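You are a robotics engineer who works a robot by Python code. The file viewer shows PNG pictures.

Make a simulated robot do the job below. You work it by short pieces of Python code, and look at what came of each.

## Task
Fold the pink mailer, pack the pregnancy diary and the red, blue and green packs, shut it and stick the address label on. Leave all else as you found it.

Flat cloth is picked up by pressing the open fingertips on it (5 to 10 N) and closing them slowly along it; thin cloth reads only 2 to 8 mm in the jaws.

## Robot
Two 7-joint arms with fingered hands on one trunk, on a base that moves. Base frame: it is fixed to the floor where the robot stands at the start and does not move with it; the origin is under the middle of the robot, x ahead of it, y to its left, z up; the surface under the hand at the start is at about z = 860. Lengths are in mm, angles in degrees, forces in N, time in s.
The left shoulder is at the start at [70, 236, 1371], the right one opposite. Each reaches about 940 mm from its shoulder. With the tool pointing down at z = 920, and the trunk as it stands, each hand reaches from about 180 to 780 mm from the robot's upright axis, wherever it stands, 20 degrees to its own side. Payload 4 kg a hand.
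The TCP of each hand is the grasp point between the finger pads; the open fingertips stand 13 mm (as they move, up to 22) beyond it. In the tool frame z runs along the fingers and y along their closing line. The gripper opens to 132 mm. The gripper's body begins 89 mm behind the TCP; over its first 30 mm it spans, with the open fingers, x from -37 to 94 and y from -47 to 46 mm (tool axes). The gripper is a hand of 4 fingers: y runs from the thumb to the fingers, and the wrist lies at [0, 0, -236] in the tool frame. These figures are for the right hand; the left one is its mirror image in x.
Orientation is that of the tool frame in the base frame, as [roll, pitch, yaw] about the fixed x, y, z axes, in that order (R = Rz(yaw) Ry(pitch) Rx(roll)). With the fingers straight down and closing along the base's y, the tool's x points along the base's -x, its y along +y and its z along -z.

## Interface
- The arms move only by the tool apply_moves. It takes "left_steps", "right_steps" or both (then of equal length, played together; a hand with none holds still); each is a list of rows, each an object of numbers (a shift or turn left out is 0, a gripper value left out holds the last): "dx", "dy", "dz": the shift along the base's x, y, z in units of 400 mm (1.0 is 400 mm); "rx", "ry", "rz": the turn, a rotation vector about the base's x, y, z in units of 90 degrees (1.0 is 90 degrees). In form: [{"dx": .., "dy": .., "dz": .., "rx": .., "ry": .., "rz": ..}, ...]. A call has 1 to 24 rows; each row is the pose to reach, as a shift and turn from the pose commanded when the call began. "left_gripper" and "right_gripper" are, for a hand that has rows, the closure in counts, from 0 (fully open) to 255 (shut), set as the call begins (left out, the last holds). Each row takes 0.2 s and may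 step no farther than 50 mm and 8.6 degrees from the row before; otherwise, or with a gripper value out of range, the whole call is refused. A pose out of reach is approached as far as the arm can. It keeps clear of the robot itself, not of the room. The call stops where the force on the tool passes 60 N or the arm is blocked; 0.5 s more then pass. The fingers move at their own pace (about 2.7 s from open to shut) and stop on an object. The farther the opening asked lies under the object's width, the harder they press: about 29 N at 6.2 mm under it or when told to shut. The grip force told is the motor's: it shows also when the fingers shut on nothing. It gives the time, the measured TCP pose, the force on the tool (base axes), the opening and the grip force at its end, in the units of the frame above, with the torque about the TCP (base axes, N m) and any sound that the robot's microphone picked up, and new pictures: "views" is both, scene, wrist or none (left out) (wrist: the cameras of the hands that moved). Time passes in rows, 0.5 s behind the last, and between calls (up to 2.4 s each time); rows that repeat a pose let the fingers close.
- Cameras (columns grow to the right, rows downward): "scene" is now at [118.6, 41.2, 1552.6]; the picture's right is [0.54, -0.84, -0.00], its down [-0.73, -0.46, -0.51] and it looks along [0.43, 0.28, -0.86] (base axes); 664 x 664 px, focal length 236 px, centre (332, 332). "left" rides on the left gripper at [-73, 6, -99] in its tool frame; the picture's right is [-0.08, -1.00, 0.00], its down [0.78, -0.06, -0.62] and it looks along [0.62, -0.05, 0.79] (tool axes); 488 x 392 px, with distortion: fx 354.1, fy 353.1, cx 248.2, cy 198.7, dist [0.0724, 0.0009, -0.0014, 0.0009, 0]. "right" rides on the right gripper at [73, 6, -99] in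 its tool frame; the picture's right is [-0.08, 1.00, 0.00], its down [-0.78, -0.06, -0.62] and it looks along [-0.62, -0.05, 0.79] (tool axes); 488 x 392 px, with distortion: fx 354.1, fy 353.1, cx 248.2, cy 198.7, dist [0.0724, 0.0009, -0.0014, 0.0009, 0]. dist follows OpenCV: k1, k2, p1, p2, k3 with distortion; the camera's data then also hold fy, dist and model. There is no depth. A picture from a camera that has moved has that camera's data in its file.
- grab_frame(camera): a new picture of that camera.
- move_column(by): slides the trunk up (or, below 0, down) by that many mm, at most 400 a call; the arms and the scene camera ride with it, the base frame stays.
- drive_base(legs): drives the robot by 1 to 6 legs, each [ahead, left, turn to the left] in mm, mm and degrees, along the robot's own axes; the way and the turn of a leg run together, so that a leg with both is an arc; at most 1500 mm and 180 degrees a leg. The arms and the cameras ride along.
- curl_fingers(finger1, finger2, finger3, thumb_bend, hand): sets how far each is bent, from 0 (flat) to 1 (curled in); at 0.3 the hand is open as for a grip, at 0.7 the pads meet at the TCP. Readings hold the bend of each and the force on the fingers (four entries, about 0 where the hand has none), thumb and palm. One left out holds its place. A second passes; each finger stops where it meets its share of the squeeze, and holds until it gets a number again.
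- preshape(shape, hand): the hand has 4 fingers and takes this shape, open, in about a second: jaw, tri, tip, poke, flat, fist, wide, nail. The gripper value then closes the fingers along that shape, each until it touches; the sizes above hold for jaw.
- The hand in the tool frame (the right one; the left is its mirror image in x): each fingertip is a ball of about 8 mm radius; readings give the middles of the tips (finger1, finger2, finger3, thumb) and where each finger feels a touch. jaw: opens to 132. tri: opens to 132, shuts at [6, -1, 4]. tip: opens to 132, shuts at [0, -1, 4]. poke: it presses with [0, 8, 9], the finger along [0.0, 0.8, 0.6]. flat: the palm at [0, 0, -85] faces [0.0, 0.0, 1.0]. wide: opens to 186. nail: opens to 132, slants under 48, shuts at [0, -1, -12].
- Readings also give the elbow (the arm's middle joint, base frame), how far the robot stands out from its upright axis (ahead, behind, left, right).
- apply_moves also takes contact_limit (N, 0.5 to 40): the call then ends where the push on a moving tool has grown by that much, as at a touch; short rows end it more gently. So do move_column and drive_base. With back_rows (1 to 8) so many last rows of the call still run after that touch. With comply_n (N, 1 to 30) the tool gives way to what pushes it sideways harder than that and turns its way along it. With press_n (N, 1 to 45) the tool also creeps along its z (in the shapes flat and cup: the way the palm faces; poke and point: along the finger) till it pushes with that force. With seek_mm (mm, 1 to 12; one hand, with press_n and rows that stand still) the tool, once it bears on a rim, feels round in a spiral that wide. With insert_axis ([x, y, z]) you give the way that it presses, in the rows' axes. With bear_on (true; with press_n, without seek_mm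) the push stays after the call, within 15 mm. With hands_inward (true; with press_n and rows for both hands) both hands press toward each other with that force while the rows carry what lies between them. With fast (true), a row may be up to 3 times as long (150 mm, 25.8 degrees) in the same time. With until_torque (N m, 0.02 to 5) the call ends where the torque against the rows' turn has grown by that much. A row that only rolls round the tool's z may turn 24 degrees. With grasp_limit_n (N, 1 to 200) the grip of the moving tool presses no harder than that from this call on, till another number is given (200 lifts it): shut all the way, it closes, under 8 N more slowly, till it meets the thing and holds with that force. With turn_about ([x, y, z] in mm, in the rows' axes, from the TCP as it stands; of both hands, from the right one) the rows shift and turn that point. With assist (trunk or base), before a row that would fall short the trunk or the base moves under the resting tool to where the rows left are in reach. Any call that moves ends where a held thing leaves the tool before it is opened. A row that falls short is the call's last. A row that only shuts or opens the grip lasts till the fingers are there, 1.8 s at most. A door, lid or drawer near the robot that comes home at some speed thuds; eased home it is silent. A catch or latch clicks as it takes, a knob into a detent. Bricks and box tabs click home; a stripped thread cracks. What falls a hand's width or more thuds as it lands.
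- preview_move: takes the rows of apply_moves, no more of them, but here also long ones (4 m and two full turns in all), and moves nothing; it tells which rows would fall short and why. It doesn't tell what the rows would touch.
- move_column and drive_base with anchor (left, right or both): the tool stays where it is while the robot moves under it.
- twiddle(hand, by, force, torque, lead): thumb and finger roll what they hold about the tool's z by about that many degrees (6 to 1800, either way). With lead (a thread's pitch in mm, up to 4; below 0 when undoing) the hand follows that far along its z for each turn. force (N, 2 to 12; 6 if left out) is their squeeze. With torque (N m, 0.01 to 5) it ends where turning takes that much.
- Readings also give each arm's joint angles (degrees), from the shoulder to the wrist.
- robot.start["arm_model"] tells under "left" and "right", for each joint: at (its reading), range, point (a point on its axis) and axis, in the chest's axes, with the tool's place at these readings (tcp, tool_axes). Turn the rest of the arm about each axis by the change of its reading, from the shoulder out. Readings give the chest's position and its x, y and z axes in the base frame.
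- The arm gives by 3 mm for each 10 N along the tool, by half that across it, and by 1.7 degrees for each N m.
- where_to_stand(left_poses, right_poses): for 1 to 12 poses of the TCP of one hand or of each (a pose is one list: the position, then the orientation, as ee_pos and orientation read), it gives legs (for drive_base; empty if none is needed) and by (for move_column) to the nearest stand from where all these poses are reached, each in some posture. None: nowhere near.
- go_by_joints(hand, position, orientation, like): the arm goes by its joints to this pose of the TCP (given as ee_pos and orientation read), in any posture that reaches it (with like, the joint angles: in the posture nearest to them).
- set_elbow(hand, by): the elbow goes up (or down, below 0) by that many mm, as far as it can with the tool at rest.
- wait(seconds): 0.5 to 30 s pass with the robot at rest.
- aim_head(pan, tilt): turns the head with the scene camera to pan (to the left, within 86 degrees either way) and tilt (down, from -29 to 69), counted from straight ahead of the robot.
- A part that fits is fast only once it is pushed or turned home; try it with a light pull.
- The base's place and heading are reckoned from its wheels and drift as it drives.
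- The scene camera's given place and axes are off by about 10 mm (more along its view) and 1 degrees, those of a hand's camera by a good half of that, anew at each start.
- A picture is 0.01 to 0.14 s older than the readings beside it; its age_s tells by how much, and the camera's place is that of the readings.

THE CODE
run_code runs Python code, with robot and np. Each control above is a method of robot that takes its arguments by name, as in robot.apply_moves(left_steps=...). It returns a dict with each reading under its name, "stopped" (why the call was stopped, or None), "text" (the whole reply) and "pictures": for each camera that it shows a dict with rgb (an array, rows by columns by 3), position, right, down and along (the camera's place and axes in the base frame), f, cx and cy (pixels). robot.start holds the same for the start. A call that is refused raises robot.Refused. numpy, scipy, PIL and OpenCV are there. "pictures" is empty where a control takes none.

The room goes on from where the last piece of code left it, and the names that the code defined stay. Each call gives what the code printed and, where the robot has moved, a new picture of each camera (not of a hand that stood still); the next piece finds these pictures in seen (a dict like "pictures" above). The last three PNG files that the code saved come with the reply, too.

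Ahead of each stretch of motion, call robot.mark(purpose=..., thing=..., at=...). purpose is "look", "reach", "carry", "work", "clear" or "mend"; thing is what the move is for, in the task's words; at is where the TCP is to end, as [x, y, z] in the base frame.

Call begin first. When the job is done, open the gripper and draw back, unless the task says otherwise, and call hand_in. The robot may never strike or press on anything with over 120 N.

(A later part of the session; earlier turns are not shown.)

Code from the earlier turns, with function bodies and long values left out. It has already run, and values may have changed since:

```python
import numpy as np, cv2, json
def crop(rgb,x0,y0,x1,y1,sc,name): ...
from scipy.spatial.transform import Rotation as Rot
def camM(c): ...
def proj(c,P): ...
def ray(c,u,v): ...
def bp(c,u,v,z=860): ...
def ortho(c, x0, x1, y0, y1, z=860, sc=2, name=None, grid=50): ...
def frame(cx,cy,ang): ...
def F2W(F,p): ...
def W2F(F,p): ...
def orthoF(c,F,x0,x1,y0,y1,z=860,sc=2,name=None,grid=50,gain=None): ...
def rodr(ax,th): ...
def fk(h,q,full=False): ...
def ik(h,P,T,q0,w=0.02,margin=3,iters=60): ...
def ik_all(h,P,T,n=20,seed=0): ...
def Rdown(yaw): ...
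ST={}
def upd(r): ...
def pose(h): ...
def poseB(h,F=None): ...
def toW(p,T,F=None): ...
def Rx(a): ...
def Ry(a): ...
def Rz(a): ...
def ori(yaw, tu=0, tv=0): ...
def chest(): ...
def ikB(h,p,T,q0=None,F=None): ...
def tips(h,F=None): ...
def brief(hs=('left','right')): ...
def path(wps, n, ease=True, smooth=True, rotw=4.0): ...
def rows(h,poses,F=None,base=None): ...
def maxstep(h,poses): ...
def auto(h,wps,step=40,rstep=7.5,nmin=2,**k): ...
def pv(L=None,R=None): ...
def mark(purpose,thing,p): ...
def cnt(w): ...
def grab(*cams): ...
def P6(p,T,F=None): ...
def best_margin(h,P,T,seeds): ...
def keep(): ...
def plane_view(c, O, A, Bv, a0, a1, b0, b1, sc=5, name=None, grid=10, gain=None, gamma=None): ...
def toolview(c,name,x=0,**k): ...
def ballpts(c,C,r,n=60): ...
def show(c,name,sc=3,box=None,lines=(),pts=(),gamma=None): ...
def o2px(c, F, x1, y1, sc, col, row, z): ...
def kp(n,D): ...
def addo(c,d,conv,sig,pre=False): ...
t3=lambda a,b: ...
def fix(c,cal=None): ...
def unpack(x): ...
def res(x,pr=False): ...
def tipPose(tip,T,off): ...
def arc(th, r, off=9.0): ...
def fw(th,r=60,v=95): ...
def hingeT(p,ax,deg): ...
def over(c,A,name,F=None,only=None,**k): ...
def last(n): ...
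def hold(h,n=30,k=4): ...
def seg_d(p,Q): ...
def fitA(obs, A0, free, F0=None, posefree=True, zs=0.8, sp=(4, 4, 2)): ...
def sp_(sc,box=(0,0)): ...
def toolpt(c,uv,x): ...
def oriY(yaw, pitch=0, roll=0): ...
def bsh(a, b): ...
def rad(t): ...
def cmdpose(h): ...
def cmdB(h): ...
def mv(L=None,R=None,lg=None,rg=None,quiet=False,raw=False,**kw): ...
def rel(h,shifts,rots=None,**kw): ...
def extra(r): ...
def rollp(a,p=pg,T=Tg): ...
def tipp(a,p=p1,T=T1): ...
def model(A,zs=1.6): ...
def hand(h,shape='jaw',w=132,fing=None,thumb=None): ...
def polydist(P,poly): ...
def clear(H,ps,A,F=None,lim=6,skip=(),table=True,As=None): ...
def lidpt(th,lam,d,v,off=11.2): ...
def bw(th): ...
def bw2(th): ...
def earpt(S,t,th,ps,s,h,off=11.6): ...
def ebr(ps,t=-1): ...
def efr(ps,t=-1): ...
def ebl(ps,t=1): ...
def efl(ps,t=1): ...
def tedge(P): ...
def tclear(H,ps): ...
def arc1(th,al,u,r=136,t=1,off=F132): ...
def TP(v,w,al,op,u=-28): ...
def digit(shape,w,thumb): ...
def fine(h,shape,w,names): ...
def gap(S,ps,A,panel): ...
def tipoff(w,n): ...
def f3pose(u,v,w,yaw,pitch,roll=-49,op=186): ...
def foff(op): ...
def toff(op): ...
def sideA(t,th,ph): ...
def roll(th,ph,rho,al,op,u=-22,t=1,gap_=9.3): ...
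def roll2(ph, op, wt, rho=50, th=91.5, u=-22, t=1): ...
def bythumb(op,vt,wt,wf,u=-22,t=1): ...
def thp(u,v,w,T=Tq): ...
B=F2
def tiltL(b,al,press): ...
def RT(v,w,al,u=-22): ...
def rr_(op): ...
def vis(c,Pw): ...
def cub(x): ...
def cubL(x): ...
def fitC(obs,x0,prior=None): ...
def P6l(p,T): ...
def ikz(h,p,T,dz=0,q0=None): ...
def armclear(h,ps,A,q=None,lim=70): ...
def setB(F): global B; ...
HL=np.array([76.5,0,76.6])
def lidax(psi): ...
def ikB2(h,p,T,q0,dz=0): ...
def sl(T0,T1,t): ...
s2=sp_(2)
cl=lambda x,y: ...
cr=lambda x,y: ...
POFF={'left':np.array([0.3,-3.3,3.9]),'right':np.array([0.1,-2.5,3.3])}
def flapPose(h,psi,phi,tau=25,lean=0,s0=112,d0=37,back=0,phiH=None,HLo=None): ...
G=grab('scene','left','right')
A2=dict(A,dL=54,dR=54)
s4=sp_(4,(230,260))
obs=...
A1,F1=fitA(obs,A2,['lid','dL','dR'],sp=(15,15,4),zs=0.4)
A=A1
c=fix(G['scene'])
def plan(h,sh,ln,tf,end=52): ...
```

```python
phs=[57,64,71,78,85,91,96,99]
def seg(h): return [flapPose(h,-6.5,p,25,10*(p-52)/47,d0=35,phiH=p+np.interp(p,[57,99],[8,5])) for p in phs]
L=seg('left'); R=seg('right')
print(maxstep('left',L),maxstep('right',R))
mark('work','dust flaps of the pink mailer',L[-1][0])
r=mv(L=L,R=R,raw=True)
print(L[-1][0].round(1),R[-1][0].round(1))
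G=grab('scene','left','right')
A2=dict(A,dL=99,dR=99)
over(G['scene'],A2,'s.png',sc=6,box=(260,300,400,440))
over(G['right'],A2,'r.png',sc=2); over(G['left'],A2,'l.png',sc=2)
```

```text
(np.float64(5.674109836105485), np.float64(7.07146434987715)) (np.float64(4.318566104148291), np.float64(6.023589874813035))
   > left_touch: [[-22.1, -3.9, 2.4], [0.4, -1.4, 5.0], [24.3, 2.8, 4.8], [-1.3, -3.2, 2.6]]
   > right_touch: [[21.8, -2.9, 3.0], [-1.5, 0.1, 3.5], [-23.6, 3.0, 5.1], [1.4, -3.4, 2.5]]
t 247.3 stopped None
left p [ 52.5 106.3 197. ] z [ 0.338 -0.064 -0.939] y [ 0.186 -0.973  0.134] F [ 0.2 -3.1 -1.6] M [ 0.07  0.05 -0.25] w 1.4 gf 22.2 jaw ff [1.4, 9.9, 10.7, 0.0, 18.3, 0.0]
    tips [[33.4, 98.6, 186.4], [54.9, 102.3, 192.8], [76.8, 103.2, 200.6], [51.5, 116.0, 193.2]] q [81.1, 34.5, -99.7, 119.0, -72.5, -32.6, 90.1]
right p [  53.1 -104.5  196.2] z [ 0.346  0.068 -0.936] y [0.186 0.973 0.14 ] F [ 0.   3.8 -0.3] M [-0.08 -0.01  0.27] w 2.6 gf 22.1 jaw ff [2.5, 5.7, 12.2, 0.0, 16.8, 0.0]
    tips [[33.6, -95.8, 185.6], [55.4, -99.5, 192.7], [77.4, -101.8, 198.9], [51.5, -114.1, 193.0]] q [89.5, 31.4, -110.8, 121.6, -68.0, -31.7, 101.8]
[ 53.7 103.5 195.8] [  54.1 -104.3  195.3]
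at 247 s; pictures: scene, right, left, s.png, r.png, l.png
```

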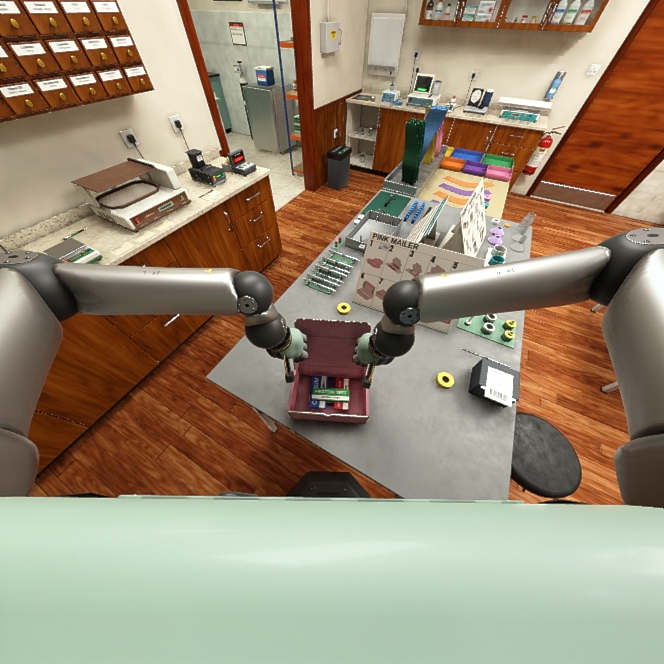

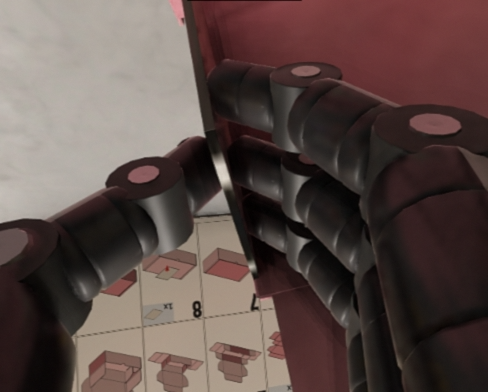

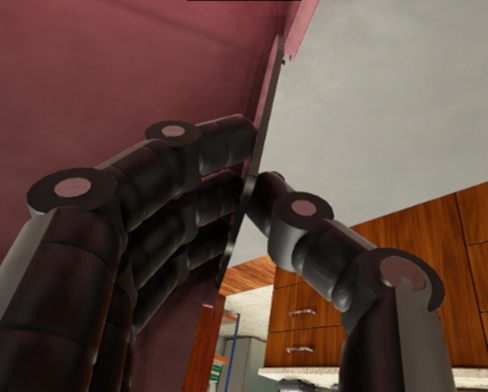

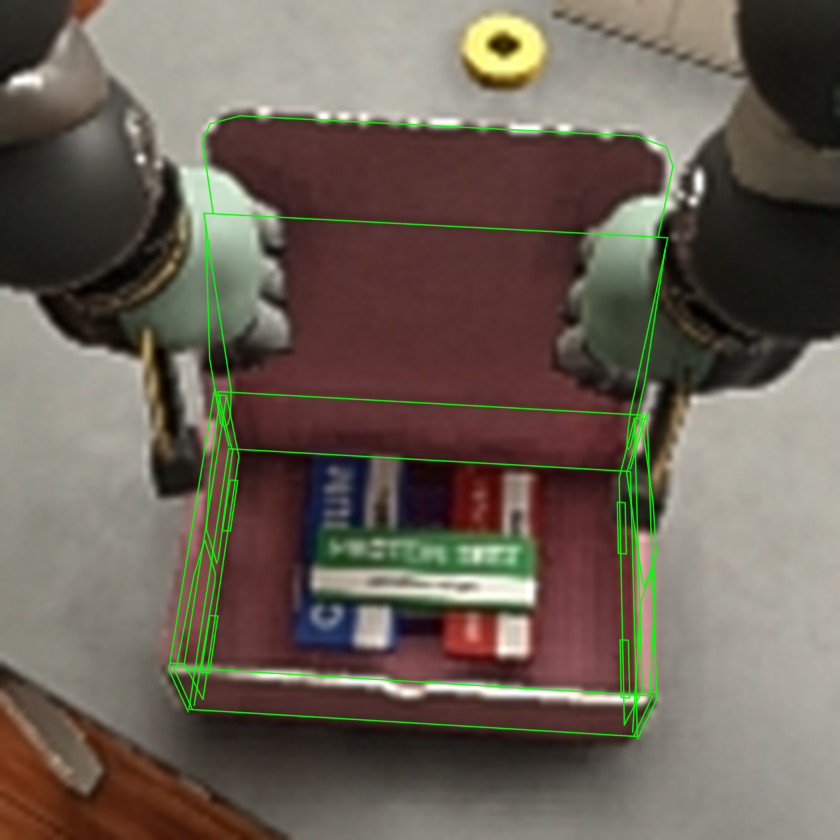

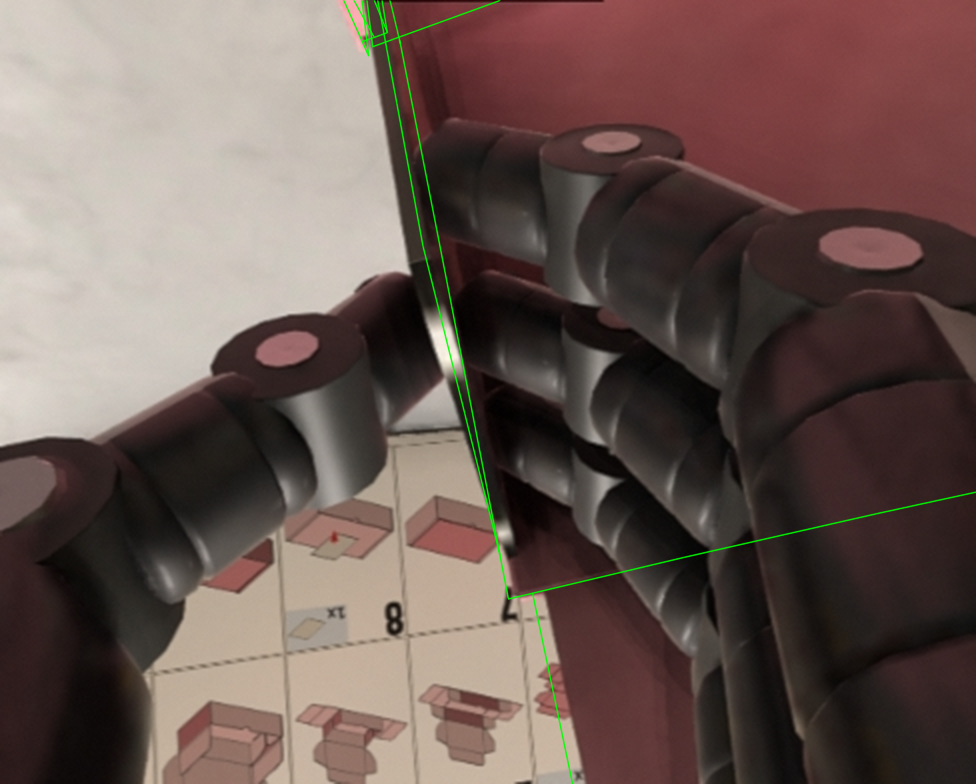

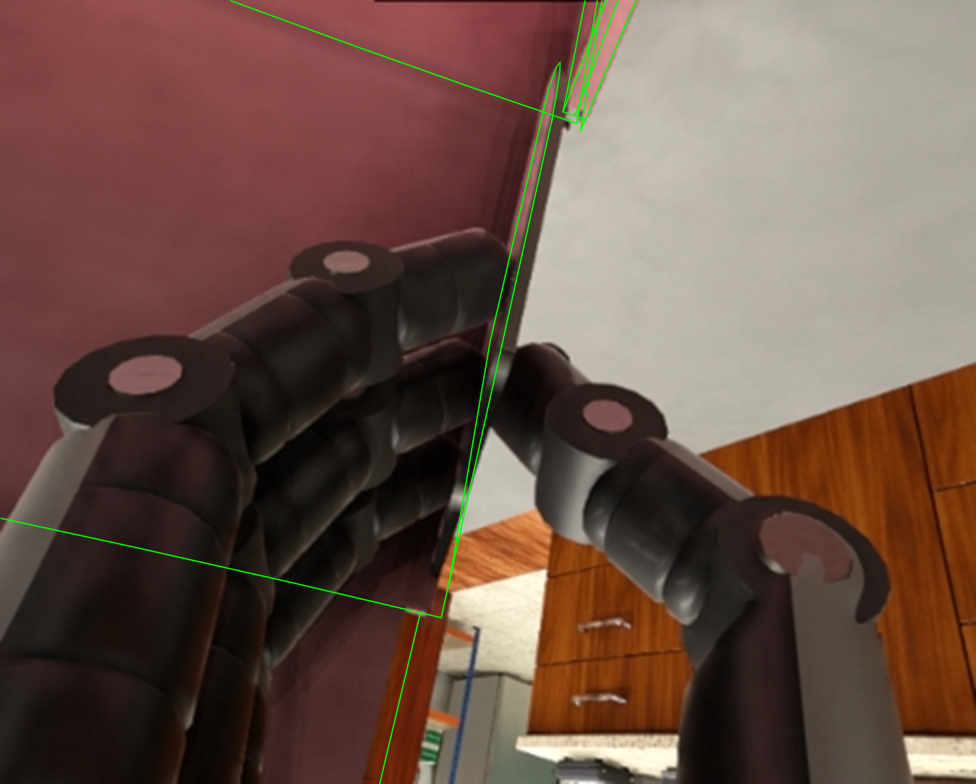

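```python
def pull(h,pss,fade=4):
    out=[]
    f=lambda ps_:flapPose(h,ps_,np.interp(ps_,[-6.5,20,55],[99,100,96]),np.interp(ps_,[-6.5,10,55],[25,25,18]),np.interp(ps_,[-6.5,15],[10,25]),d0=35,s0=112-np.interp(ps_,[-6.5,5],[0,1.0]),phiH=np.interp(ps_,[-6.5,20,55],[104,103,98]))
    for ps_ in pss: out.append(f(ps_))
    return out,f
pss=[-5,-2,2,6,10,14,18,22,25,27]
LR={}
for h in('left','right'):
    o,f=pull(h,pss); off=poseB(h)[0]-f(-6.5)[0]
    LR[h]=[(p+off*max(0,1-(i+1)/5),T) for i,(p,T) in enumerate(o)]
L,R=LR['left'],LR['right']
print(maxstep('left',L),maxstep('right',R))
t=robot.preview_move(left_steps=rows('left',L,base=pose('left')),right_steps=rows('right',R,base=pose('right')))['text']; print(t[:400])
if t.startswith('every row'):
    mark('work','lid of the pink mailer',L[-1][0])
    r=mv(L=L,R=R,raw=True)
    print(L[-1][0].round(1),R[-1][0].round(1))
    G=grab('scene','left','right')
    A2=dict(A,dL=97,dR=97,lid=27)
    over(G['scene'],A2,'s.png',sc=6,box=(260,300,400,440))
    over(G['right'],A2,'r.png',sc=2); over(G['left'],A2,'l.png',sc=2)
```

```text
(np.float64(8.482665108828309), np.float64(5.382805005089884)) (np.float64(8.42251561392219), np.float64(5.382805005089884))
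every row is in reach
left fingertips at the last pose, as now bent (base frame): [[206.0, 407.0, 1005.0], [216.0, 418.0, 1023.0], [227.0, 427.0, 1041.0], [208.0, 429.0, 1019.0]]
right fingertips at the last pose, as now bent (base frame): [[326.0, 255.0, 1004.0], [338.0, 262.0, 1022.0], [352.0, 270.0, 1039.0], [348.0, 251.0, 1018.0]]
   > left_touch: [[-22.6, -0.2, 1.9], [0.5, -0.2, 3.8], [22.4, 2.9, 2.9], [0.0, -2.9, 3.7]]
   > right_touch: [[22.7, -0.8, 2.8], [0.0, 1.3, 2.7], [-22.5, 2.2, 3.1], [1.0, -2.9, 4.0]]
t 249.9 stopped None
left p [ -7.2 104.8 163.9] z [ 0.758 -0.344 -0.554] y [-0.153 -0.92   0.361] F [ 0.5 -2.2  2.4] M [ 0.21  0.02 -0.07] w 1.9 gf 21.4 jaw ff [2.8, 10.8, 9.8, 0.1, 21.3, 0.0]
    tips [[-19.0, 95.0, 145.8], [-3.9, 98.5, 163.1], [9.2, 101.1, 180.7], [-4.4, 112.1, 159.5]] q [45.2, 54.0, -117.9, 128.8, 50.3, -42.7, -24.7]
right p [  -9.  -104.1  162.6] z [ 0.754  0.337 -0.564] y [-0.145  0.923  0.357] F [-0.6  2.8  1.4] M [-0.17  0.02  0.08] w 2.9 gf 22.0 jaw ff [3.7, 5.9, 11.7, 0.0, 18.6, 0.0]
    tips [[-20.9, -94.6, 144.3], [-6.7, -96.8, 162.3], [8.4, -101.0, 178.7], [-7.6, -112.4, 158.6]] q [54.8, 42.7, -136.9, 128.9, 75.6, -50.1, -30.4]
[ -8.5 104.6 162.9] [  -7.6 -105.2  162.6]
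at 250 s; pictures: scene, right, left, s.png, r.png, l.png
```

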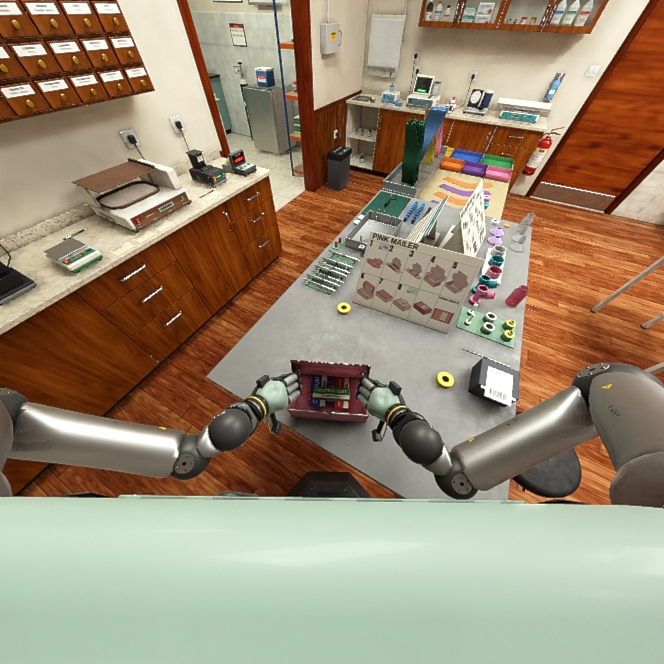

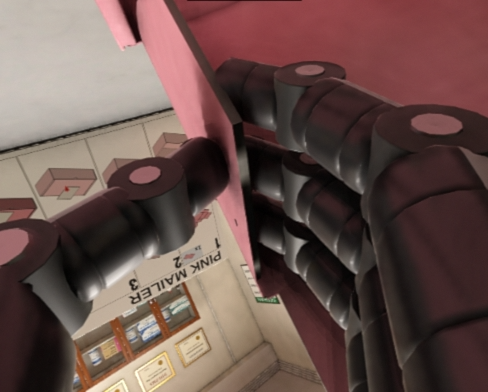

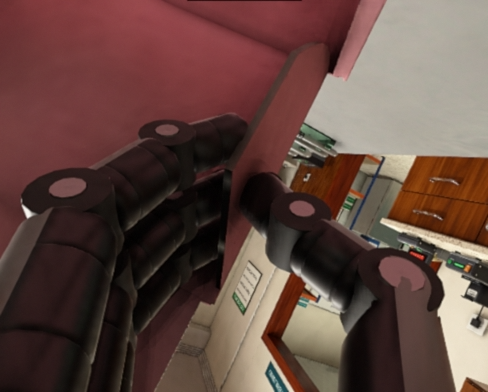

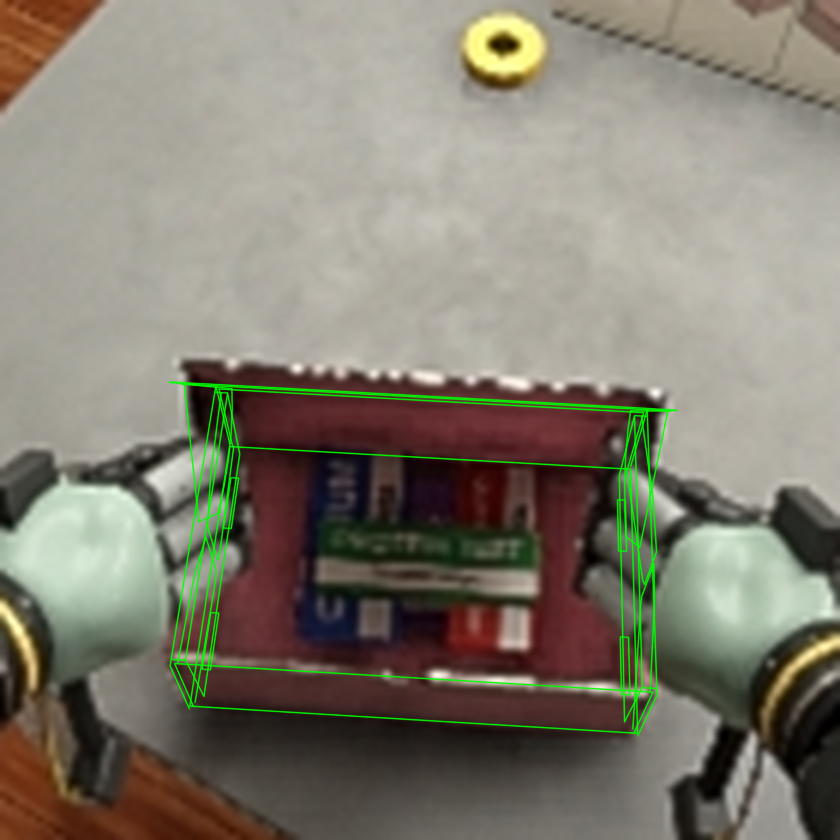

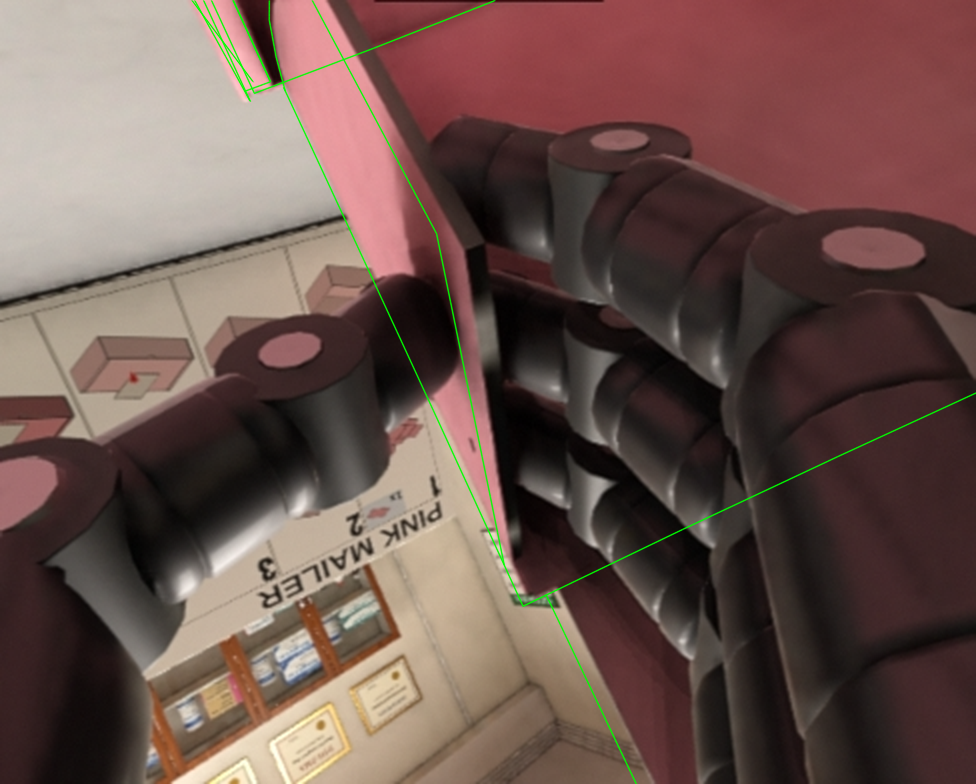

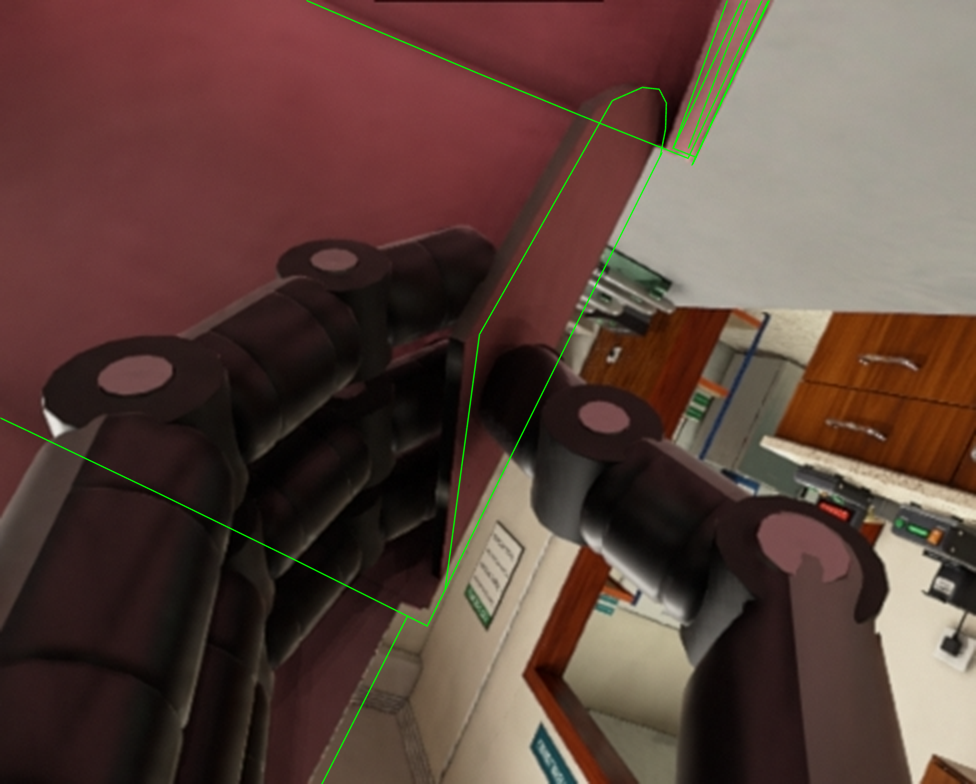

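```python
obs=[(G['left'],'dL',6,s2(455,338)),(G['left'],'dL',7,s2(440,577)),(G['left'],'lid',1,s2(428,610)),(G['left'],'dL',(5,6),s2(530,205)),(G['left'],'sL',(1,2),s2(690,110)),
     (G['right'],'dR',6,s2(476,246)),(G['right'],'dR',7,s2(515,555)),(G['right'],'lid',2,s2(520,596)),(G['right'],'dR',(5,6),s2(385,100)),
     (G['scene'],'F',(1,2),sp_(6,(260,300))(280,665)),(G['scene'],'F',(1,2),sp_(6,(260,300))(500,682)),(G['scene'],'tuck',(3,4),sp_(6,(260,300))(430,378))]
A1,F1=fitA(obs[:4]+obs[5:],dict(A2),['lid','dL','dR'],sp=(4,2,1),zs=0.8)
for h in('left','right'):
    o,f=pull(h,[45,50,54,57,60])
    As=[dict(A2,lid=x,dL=96,dR=96) for x in(45,50,54,57,60)]
    print(h); clear(hand(h,'jaw',2),o,A2,lim=8,As=As,skip=('dL','dR'))
    clear(hand(h,'jaw',24),o[2:4],A2,lim=8,As=As[2:4],skip=('dL','dR'))
```

```text
pose [ 4.1 -0.2  0.2] {'lid': np.float64(26.3), 'dL': np.float64(101.3), 'dR': np.float64(101.9)} res [-0.3 -0.3  3.5  3.8  0.6  4.2  0.4 -1.3  0.  -6.2  3.2 -0.2  2.4  2.
 -0.7 -2.2  0. ]
left
0 [-31.0, 106.0, 132.0] ['lid:f3tip 5']
1 [-36.0, 106.0, 123.0] ['lid:f3tip 5']
2 [-38.0, 107.0, 115.0] ['lid:f3tip 5']
3 [-40.0, 107.0, 109.0] ['lid:f3tip 5']
4 [-42.0, 107.0, 103.0] ['F:f1m 4', 'lid:f3tip 5']
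0 [-38.0, 107.0, 115.0] ['lid:f3tip 5']
1 [-40.0, 107.0, 109.0] ['lid:f3tip 5']
right
0 [-30.0, -107.0, 132.0] ['lid:f3tip 5']
1 [-35.0, -107.0, 123.0] ['lid:f3tip 5']
2 [-38.0, -107.0, 115.0] ['lid:f3tip 5']
3 [-39.0, -107.0, 109.0] ['lid:f3tip 5']
4 [-41.0, -107.0, 103.0] ['F:f1m 4', 'lid:f3tip 5']
0 [-38.0, -107.0, 115.0] ['lid:f3tip 5']
1 [-39.0, -107.0, 109.0] ['lid:f3tip 5']
at 250 s; pictures: none, as the robot has not moved
```

```python
setB(F1); A=A1
def pull2(h,dps):
    p0,T0=poseB(h); P0_=p0+T0@POFF[h]; sg=1 if h=='left' else -1; out=[]
    for d in dps:
        k=d/dps[-1]; P=HL+Ry(-d)@(P0_-HL)+[0,sg*2.0*k,0]
        s,n=lidax(A['lid']+d)
        T=Rot.from_rotvec(np.radians(sg*3*k)*s).as_matrix()@Ry(-(d-3*k))@T0
        out.append((P-T@POFF[h],T))
    return out
print((Ry(-30)@np.array([0,0,1.])).round(2))
dps=[2,6,11,16,21,25,28,29.5]
L=pull2('left',dps); R=pull2('right',dps)
print(L[-1][0].round(1),L[-1][1].round(2),R[-1][0].round(1),pull('left',[56])[0][0][1].round(2))
t=robot.preview_move(left_steps=rows('left',L,base=pose('left')),right_steps=rows('right',R,base=pose('right')))['text']; print(t[:400])
```

```text
[-0.5   0.    0.87]
[-42.5 106.9 109.8] [[ 0.23 -0.27  0.93]
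 [ 0.24 -0.92 -0.32]
 [ 0.95  0.29 -0.14]] [ -44.  -105.8  107.4] [[ 0.27 -0.34  0.9 ]
 [ 0.13 -0.92 -0.38]
 [ 0.95  0.22 -0.2 ]]
every row is in reach
left fingertips at the last pose, as now bent (base frame): [[189.0, 392.0, 949.0], [191.0, 399.0, 970.0], [192.0, 405.0, 993.0], [183.0, 410.0, 967.0]]
right fingertips at the last pose, as now bent (base frame): [[310.0, 243.0, 946.0], [315.0, 242.0, 969.0], [323.0, 242.0, 990.0], [325.0, 231.0, 965.0]]
at 250 s; pictures: scene
```

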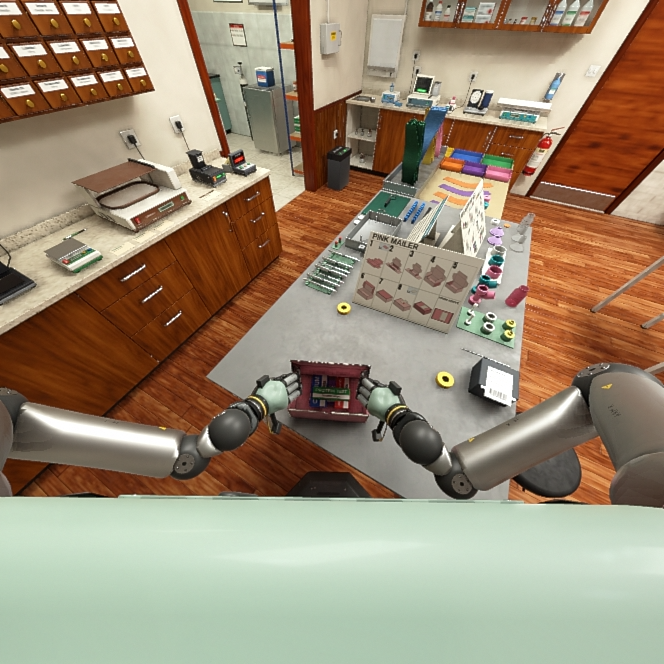

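```python
def pull2(h,dps):
    p0,T0=poseB(h); P0_=p0+T0@POFF[h]; sg=1 if h=='left' else -1; out=[]
    for d in dps:
        k=d/dps[-1]; P=HL+Ry(-d)@(P0_-HL)+[0,sg*2.0*k,0]
        s,n=lidax(A['lid']+d)
        T=Rot.from_rotvec(np.radians(-sg*4*k)*s).as_matrix()@Ry(-(d-5*k))@T0
        out.append((P-T@POFF[h],T))
    return out
L=pull2('left',dps); R=pull2('right',dps)
print(L[-1][1].round(2))
As=[dict(A,lid=A['lid']+d,dL=97,dR=97) for d in dps]
clear(hand('left','jaw',2),L[-2:],A,lim=8,As=As[-2:],skip=('dL','dR')); clear(hand('right','jaw',2),R[-2:],A,lim=8,As=As[-2:],skip=('dL','dR'))
t=robot.preview_move(left_steps=rows('left',L,base=pose('left')),right_steps=rows('right',R,base=pose('right')))['text']; print(t[:100])
if t.startswith('every row'):
    mark('work','lid of the pink mailer',L[-1][0])
    r=mv(L=L,R=R,raw=True)
    print(L[-1][0].round(1),R[-1][0].round(1))
    G=grab('scene','left','right')
    A2=As[-1]
    over(G['scene'],A2,'s.png',sc=6,box=(260,320,400,460))
    over(G['right'],A2,'r.png',sc=2); over(G['left'],A2,'l.png',sc=2)
```

```text
[[ 0.27 -0.33  0.9 ]
 [ 0.12 -0.92 -0.37]
 [ 0.95  0.21 -0.21]]
0 [-42.0, 107.0, 113.0] []
1 [-43.0, 107.0, 110.0] []
0 [-43.0, -106.0, 111.0] []
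1 [-44.0, -106.0, 107.0] []
every row is in reach
left fingertips at the last pose, as now bent (base frame): [[186.0, 393.0, 94
   > left_touch: [[-23.4, -1.8, 2.4], [0.7, 0.3, 2.9], [22.7, 2.1, 1.9], [-0.1, -3.5, 4.8]]
   > right_touch: [[22.8, -0.3, 3.8], [-0.3, 1.4, 1.9], [-22.9, 1.0, 3.2], [-0.2, -3.5, 4.0]]
t 251.9 stopped None
left p [-43.1 104.7 108.4] z [ 0.908 -0.364 -0.206] y [-0.322 -0.923  0.209] F [ 0.3 -2.5  2.5] M [ 0.15 -0.12  0.02] w 1.2 gf 22.3 jaw ff [2.7, 10.3, 8.7, 0.1, 20.2, 0.0]
    tips [[-46.2, 96.0, 87.5], [-40.0, 98.3, 108.7], [-36.2, 99.3, 130.4], [-37.7, 112.8, 105.6]] q [19.5, 44.0, -109.8, 104.3, 72.0, -8.8, -44.1]
right p [ -44.2 -107.   108.4] z [ 0.91   0.355 -0.212] y [-0.312  0.926  0.211] F [-1.4  2.   3. ] M [-0.23 -0.15  0.03] w 2.4 gf 21.8 jaw ff [3.8, 6.3, 11.1, 0.1, 19.4, 0.0]
    tips [[-47.3, -97.4, 87.4], [-41.8, -100.9, 108.5], [-37.1, -103.2, 130.0], [-39.5, -114.8, 106.0]] q [21.5, 38.8, -116.8, 103.1, 83.3, -14.5, -46.3]
[-42.6 107.1 109.8] [ -44.1 -105.9  107.4]
at 252 s; pictures: scene, right, left, s.png, r.png, l.png
```

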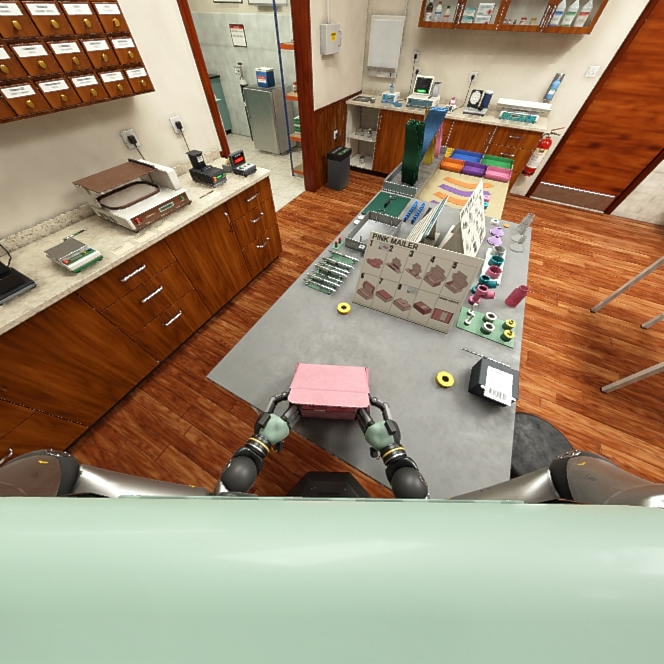

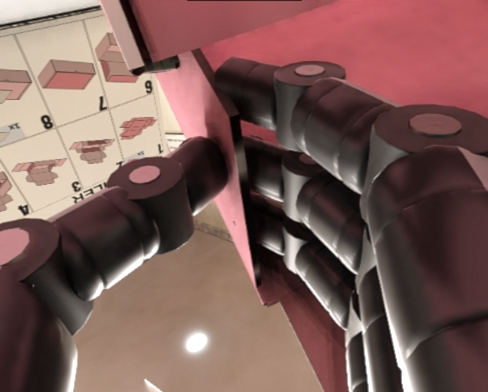

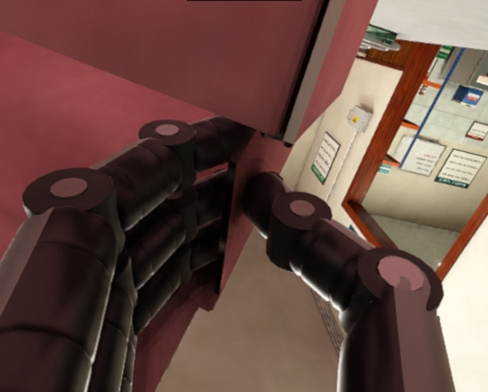

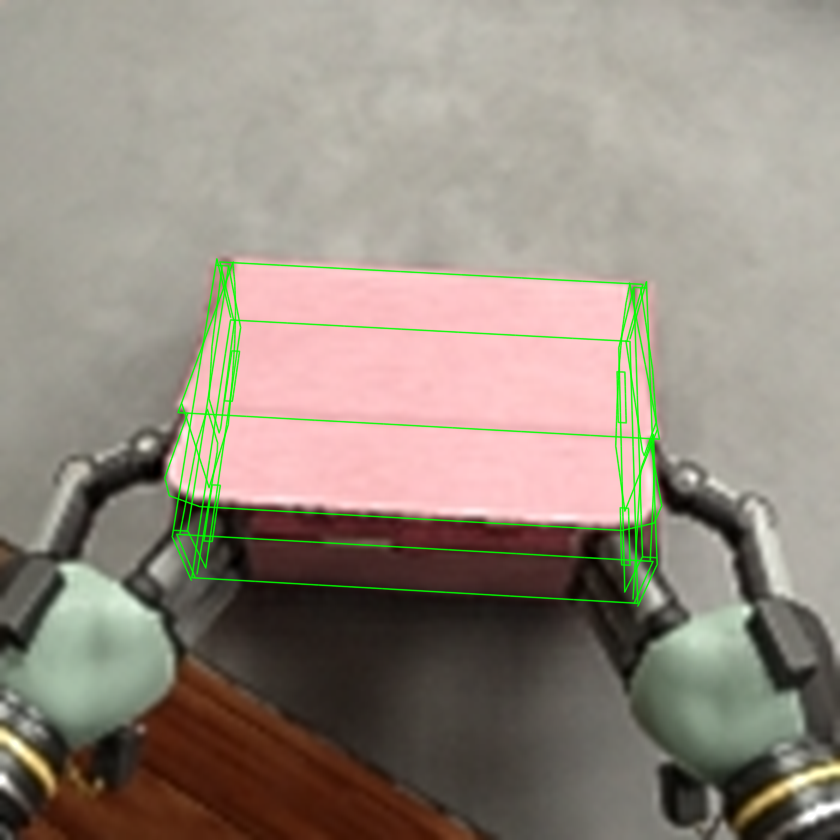

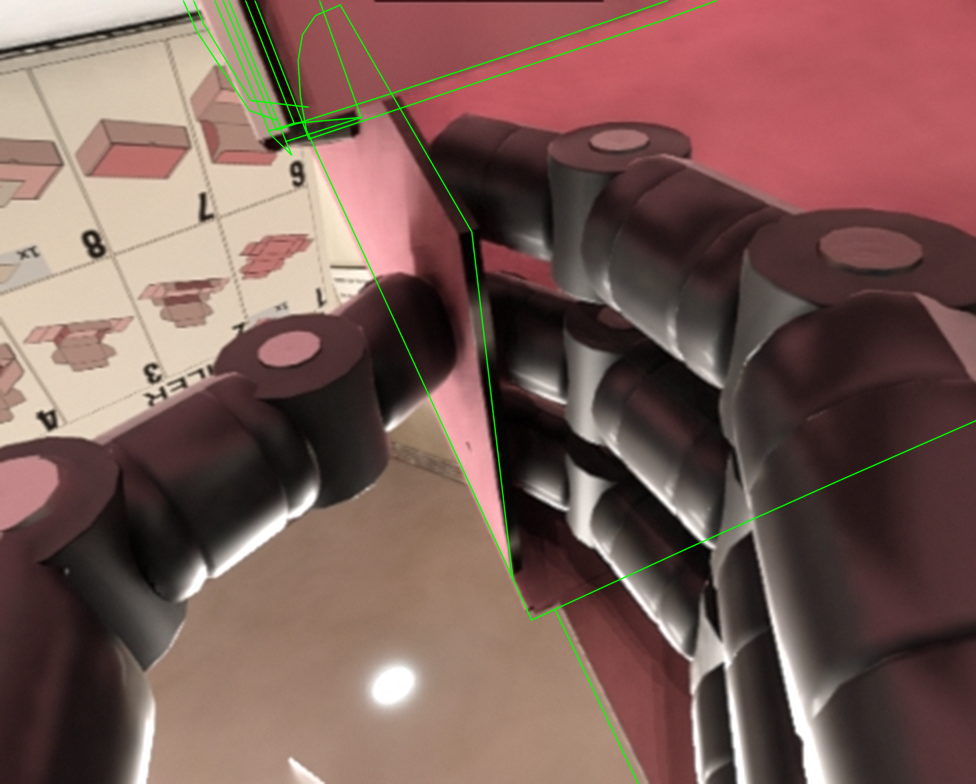

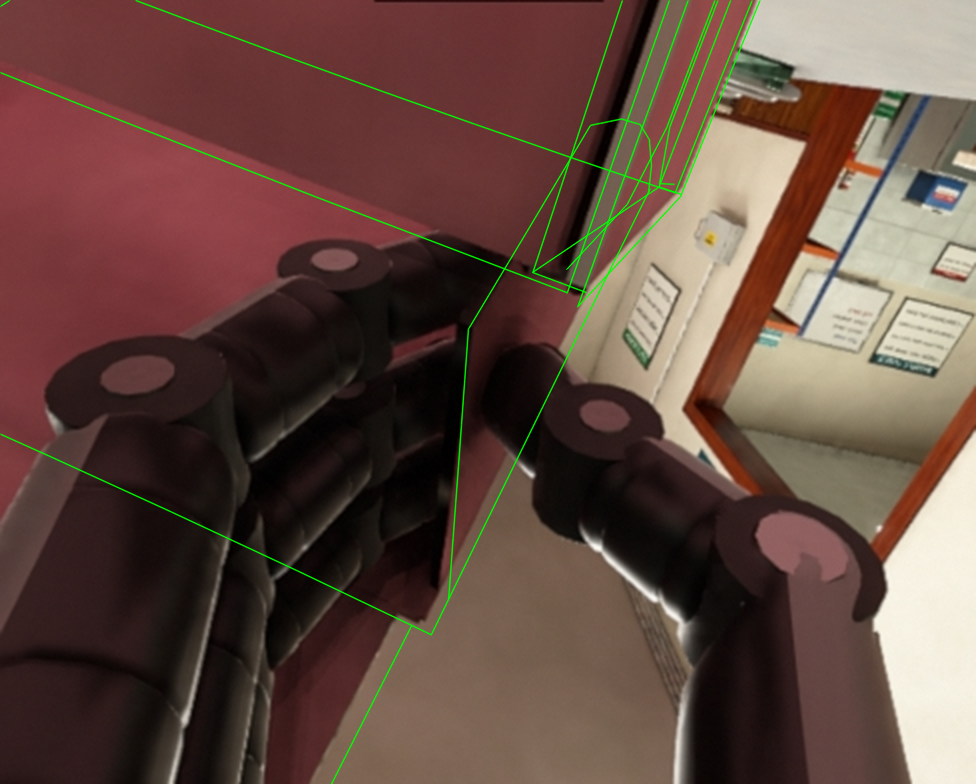

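```python
A=dict(A2); A['lid']=56; A['dL']=A['dR']=90
pl,Tl=poseB('left'); pr,Tr=poseB('right')
TLe=oriY(180,8,0); TRe=oriY(180,0,-18)
Lw=[(pl-32*Tl[:,2]+[0,0,3],Tl),(np.array([-108,128,145.]),sl(Tl,TLe,0.15)),(np.array([-128,110,200.]),sl(Tl,TLe,0.42)),(np.array([-118,70,262.]),sl(Tl,TLe,0.72))]
Rw=[(pr-32*Tr[:,2]+[0,0,3],Tr),(np.array([-98,-160,130.]),sl(Tr,TRe,0.15)),(np.array([-80,-205,145.]),sl(Tr,TRe,0.42)),(np.array([-15,-215,145.]),sl(Tr,TRe,0.72))]
L=[(pl,Tl)]*1+path([(pl,Tl)]+Lw,14); R=[(pr,Tr)]*1+path([(pr,Tr)]+Rw,14)
print(maxstep('left',L),maxstep('right',R))
def clear_t(h,ps,w0,w1,As,lim=8,t0=0.0):
    for i,p in enumerate(ps):
        w=w0+np.sign(w1-w0)*min(abs(w1-w0),49*(0.2*(i+1)+t0))
        S,N=hand(h,'jaw',w); P=p[0]+S[:,:3]@p[1].T; out=[]
        for A_ in As:
            for n,v in model(A_,0.8).items():
                if n.startswith(('M_','slot')): continue
                d=polydist(P,v)-S[:,3]-0.9; k=d.argmin()
                if d[k]<lim: out.append('%d/%s:%s %.0f'%(A_['lid'],n,N[k],d[k]))
        d=(P[:,2]-S[:,3]).min()
        if d<lim: out.append('table %.0f'%d)
        if out: print(h,i,p[0].round().tolist(),'w%d'%w,out)
As=[A,dict(A,lid=46),dict(A,lid=36)]
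clear_t('left',L,2,80,As); clear_t('right',R,2,132,As)
pv(L=L,R=R)
```

```text
(np.float64(23.822095006153713), np.float64(8.02909220822599)) (np.float64(27.355898800236545), np.float64(7.064611910325466))
left 0 [-43.0, 105.0, 108.0] w11 ['56/dL:thtip -5', '46/dL:thtip -5', '36/dL:thtip 0']
left 1 [-48.0, 107.0, 110.0] w21 ['56/dL:thtip 1', '46/dL:thtip 1', '36/dL:thtip 7']
left 11 [-125.0, 87.0, 240.0] w80 ['46/tuck:thtip 7']
right 0 [-44.0, -107.0, 108.0] w11 ['56/dR:thtip -3', '46/dR:thtip -3', '36/dR:thtip 3']
right 1 [-49.0, -108.0, 110.0] w21 ['56/dR:thtip 3', '46/dR:thtip 3']
left hand would fall short: row 9, 10, 11, 12, 13, 14, 15 (row 9: joint 4 at its end (1 is at the shoulder); short by 4.0 mm and 2.0 degrees; the last pose is in reach with the trunk moved by -300.0 mm; with assist the robot looks for a place from which the rows are in reach)
left fingertips at the last pose, as now bent (base frame): [[129.0, 334.0, 1110.0], [147.0, 323.0, 1119.0], [164.0, 310.0, 1128.0], [154.0, 336.0, 1122.0]]
right fingertips at the last pose, as now bent (base frame): [[410.0, 153.0, 986.0], [403.0, 170.0, 1001.0], [395.0, 187.0, 1014.0], [416.0, 173.0, 1003.0]]
at 252 s; pictures: scene
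```

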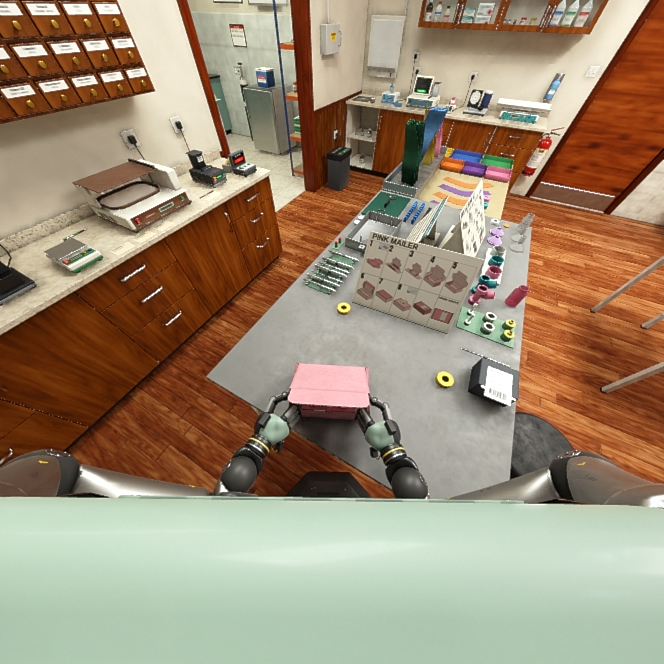

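```python
TLs=oriY(180,5,12)
Lw=[(pl-32*Tl[:,2]+[0,0,3],Tl),(np.array([-92,155,130.]),sl(Tl,TLs,0.14)),(np.array([-72,198,160.]),sl(Tl,TLs,0.42)),(np.array([-35,190,215.]),sl(Tl,TLs,0.8))]
Rw=[(pr-32*Tr[:,2]+[0,0,3],Tr),(np.array([-94,-160,128.]),sl(Tr,TRe,0.14)),(np.array([-70,-203,138.]),sl(Tr,TRe,0.42)),(np.array([10,-205,135.]),sl(Tr,TRe,0.8))]
L=[(pl,Tl)]*1+path([(pl,Tl)]+Lw,16); R=[(pr,Tr)]*1+path([(pr,Tr)]+Rw,16)
print(maxstep('left',L),maxstep('right',R))
clear_t('left',L,2,76,As); clear_t('right',R,2,132,As)
pv(L=L,R=R)
for h,ps in(('left',L),('right',R)):
    q=ST[h+'_joint angles']; o=[]
    for p,T in ps: q,e1,e2=ikB(h,p,T,q); o.append(np.round(q).astype(int).tolist())
    print(h,o[::2])
```

```text
(np.float64(23.91880496055881), np.float64(7.126170384103831)) (np.float64(25.08715502367846), np.float64(6.795438259424375))
left 0 [-43.0, 105.0, 108.0] w11 ['56/dL:thtip -5', '46/dL:thtip -5', '36/dL:thtip 0']
left 1 [-47.0, 106.0, 110.0] w21 ['56/dL:thtip 0', '46/dL:thtip 0', '36/dL:thtip 5']
right 0 [-44.0, -107.0, 108.0] w11 ['56/dR:thtip -3', '46/dR:thtip -3', '36/dR:thtip 3']
right 1 [-48.0, -108.0, 110.0] w21 ['56/dR:thtip 2', '46/dR:thtip 2', '36/dR:thtip 8']
every row is in reach
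left fingertips at the last pose, as now bent (base frame): [[119.0, 481.0, 1062.0], [136.0, 468.0, 1072.0], [151.0, 454.0, 1082.0], [144.0, 481.0, 1075.0]]
right fingertips at the last pose, as now bent (base frame): [[425.0, 175.0, 978.0], [416.0, 193.0, 990.0], [406.0, 210.0, 1002.0], [429.0, 198.0, 993.0]]
left [[20, 44, -110, 104, 72, -9, -44], [19, 45, -111, 106, 73, -8, -45], [22, 55, -115, 114, 68, -6, -48], [33, 69, -119, 123, 49, -7, -49], [47, 80, -117, 128, 23, -8, -45], [59, 83, -111, 131, -5, -11, -40], [70, 79, -104, 131, -30, -10, -32], [78, 71, -100, 128, -48, -6, -26], [80, 68, -100, 127, -54, -5, -25]]
right [[20, 40, -114, 103, 81, -14, -47], [17, 41, -112, 106, 81, -11, -49], [17, 50, -115, 114, 77, -9, -52], [27, 64, -119, 122, 62, -9, -53], [39, 75, -120, 126, 39, -10, -51], [51, 80, -116, 128, 14, -12, -47], [62, 77, -111, 125, -10, -12, -41], [69, 71, -108, 120, -28, -9, -37], [71, 68, -107, 117, -33, -8, -37]]
at 252 s; pictures: scene
```

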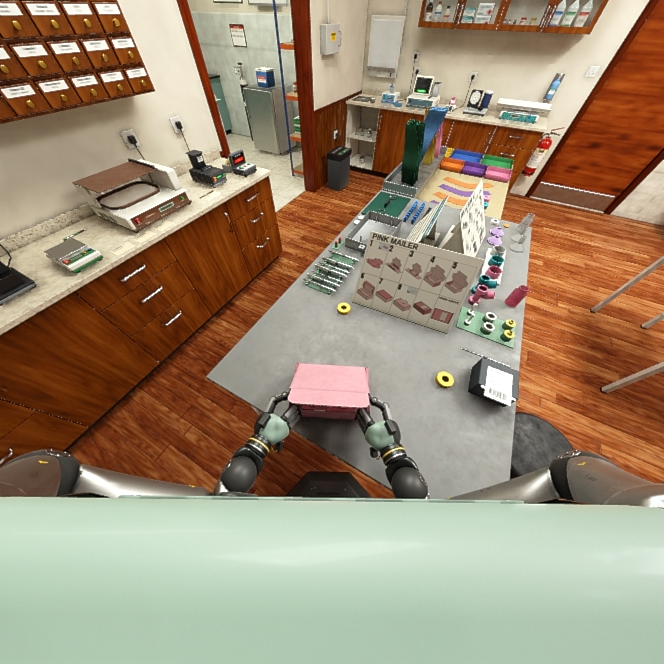

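```python
L=[(pl,Tl)]+L; R=[(pr,Tr)]+R
mark('reach','tuck flap of the pink mailer',L[-1][0])
r=mv(L=L,R=R,lg=cnt(76),rg=0,raw=True)
print(r.get('heard'))
G=grab('scene','left','right')
A2=dict(A,lid=46)
over(G['scene'],A2,'s.png',sc=6,box=(260,320,400,460))
over(G['right'],A2,'r.png',sc=2); over(G['left'],A2,'l.png',sc=2)
```

```text
t 258.7 stopped None
left p [-32.6 192.  215. ] z [ 0.103 -0.408 -0.907] y [-0.97  -0.245  0.   ] F [-0.4  1.  -0.1] M [-0.01  0.01  0.  ] w 76.0 gf 0.1 jaw ff [0.0, 0.1, 0.0, 0.0, 0.0, 0.0]
    tips [[-80.7, 198.1, 199.9], [-76.6, 178.6, 209.6], [-71.8, 158.3, 220.0], [15.2, 202.2, 211.2]] q [72.6, 69.0, -90.3, 127.7, -57.2, -5.3, -25.1]
right p [  11.2 -204.7  133.8] z [ 0.18   0.473 -0.863] y [-0.966  0.25  -0.065] F [ 0.5 -0.4 -1.3] M [ 0.02 -0.01  0.  ] w 132.2 gf 0.1 jaw ff [0.1, 0.0, 0.1, 0.0, 0.0, 0.0]
    tips [[-63.1, -202.6, 112.4], [-59.0, -183.2, 123.8], [-54.1, -164.4, 135.8], [85.1, -221.7, 135.5]] q [58.9, 69.1, -92.3, 117.1, -37.7, -9.2, -38.9]
None
at 259 s; pictures: scene, right, left, s.png, r.png, l.png
```

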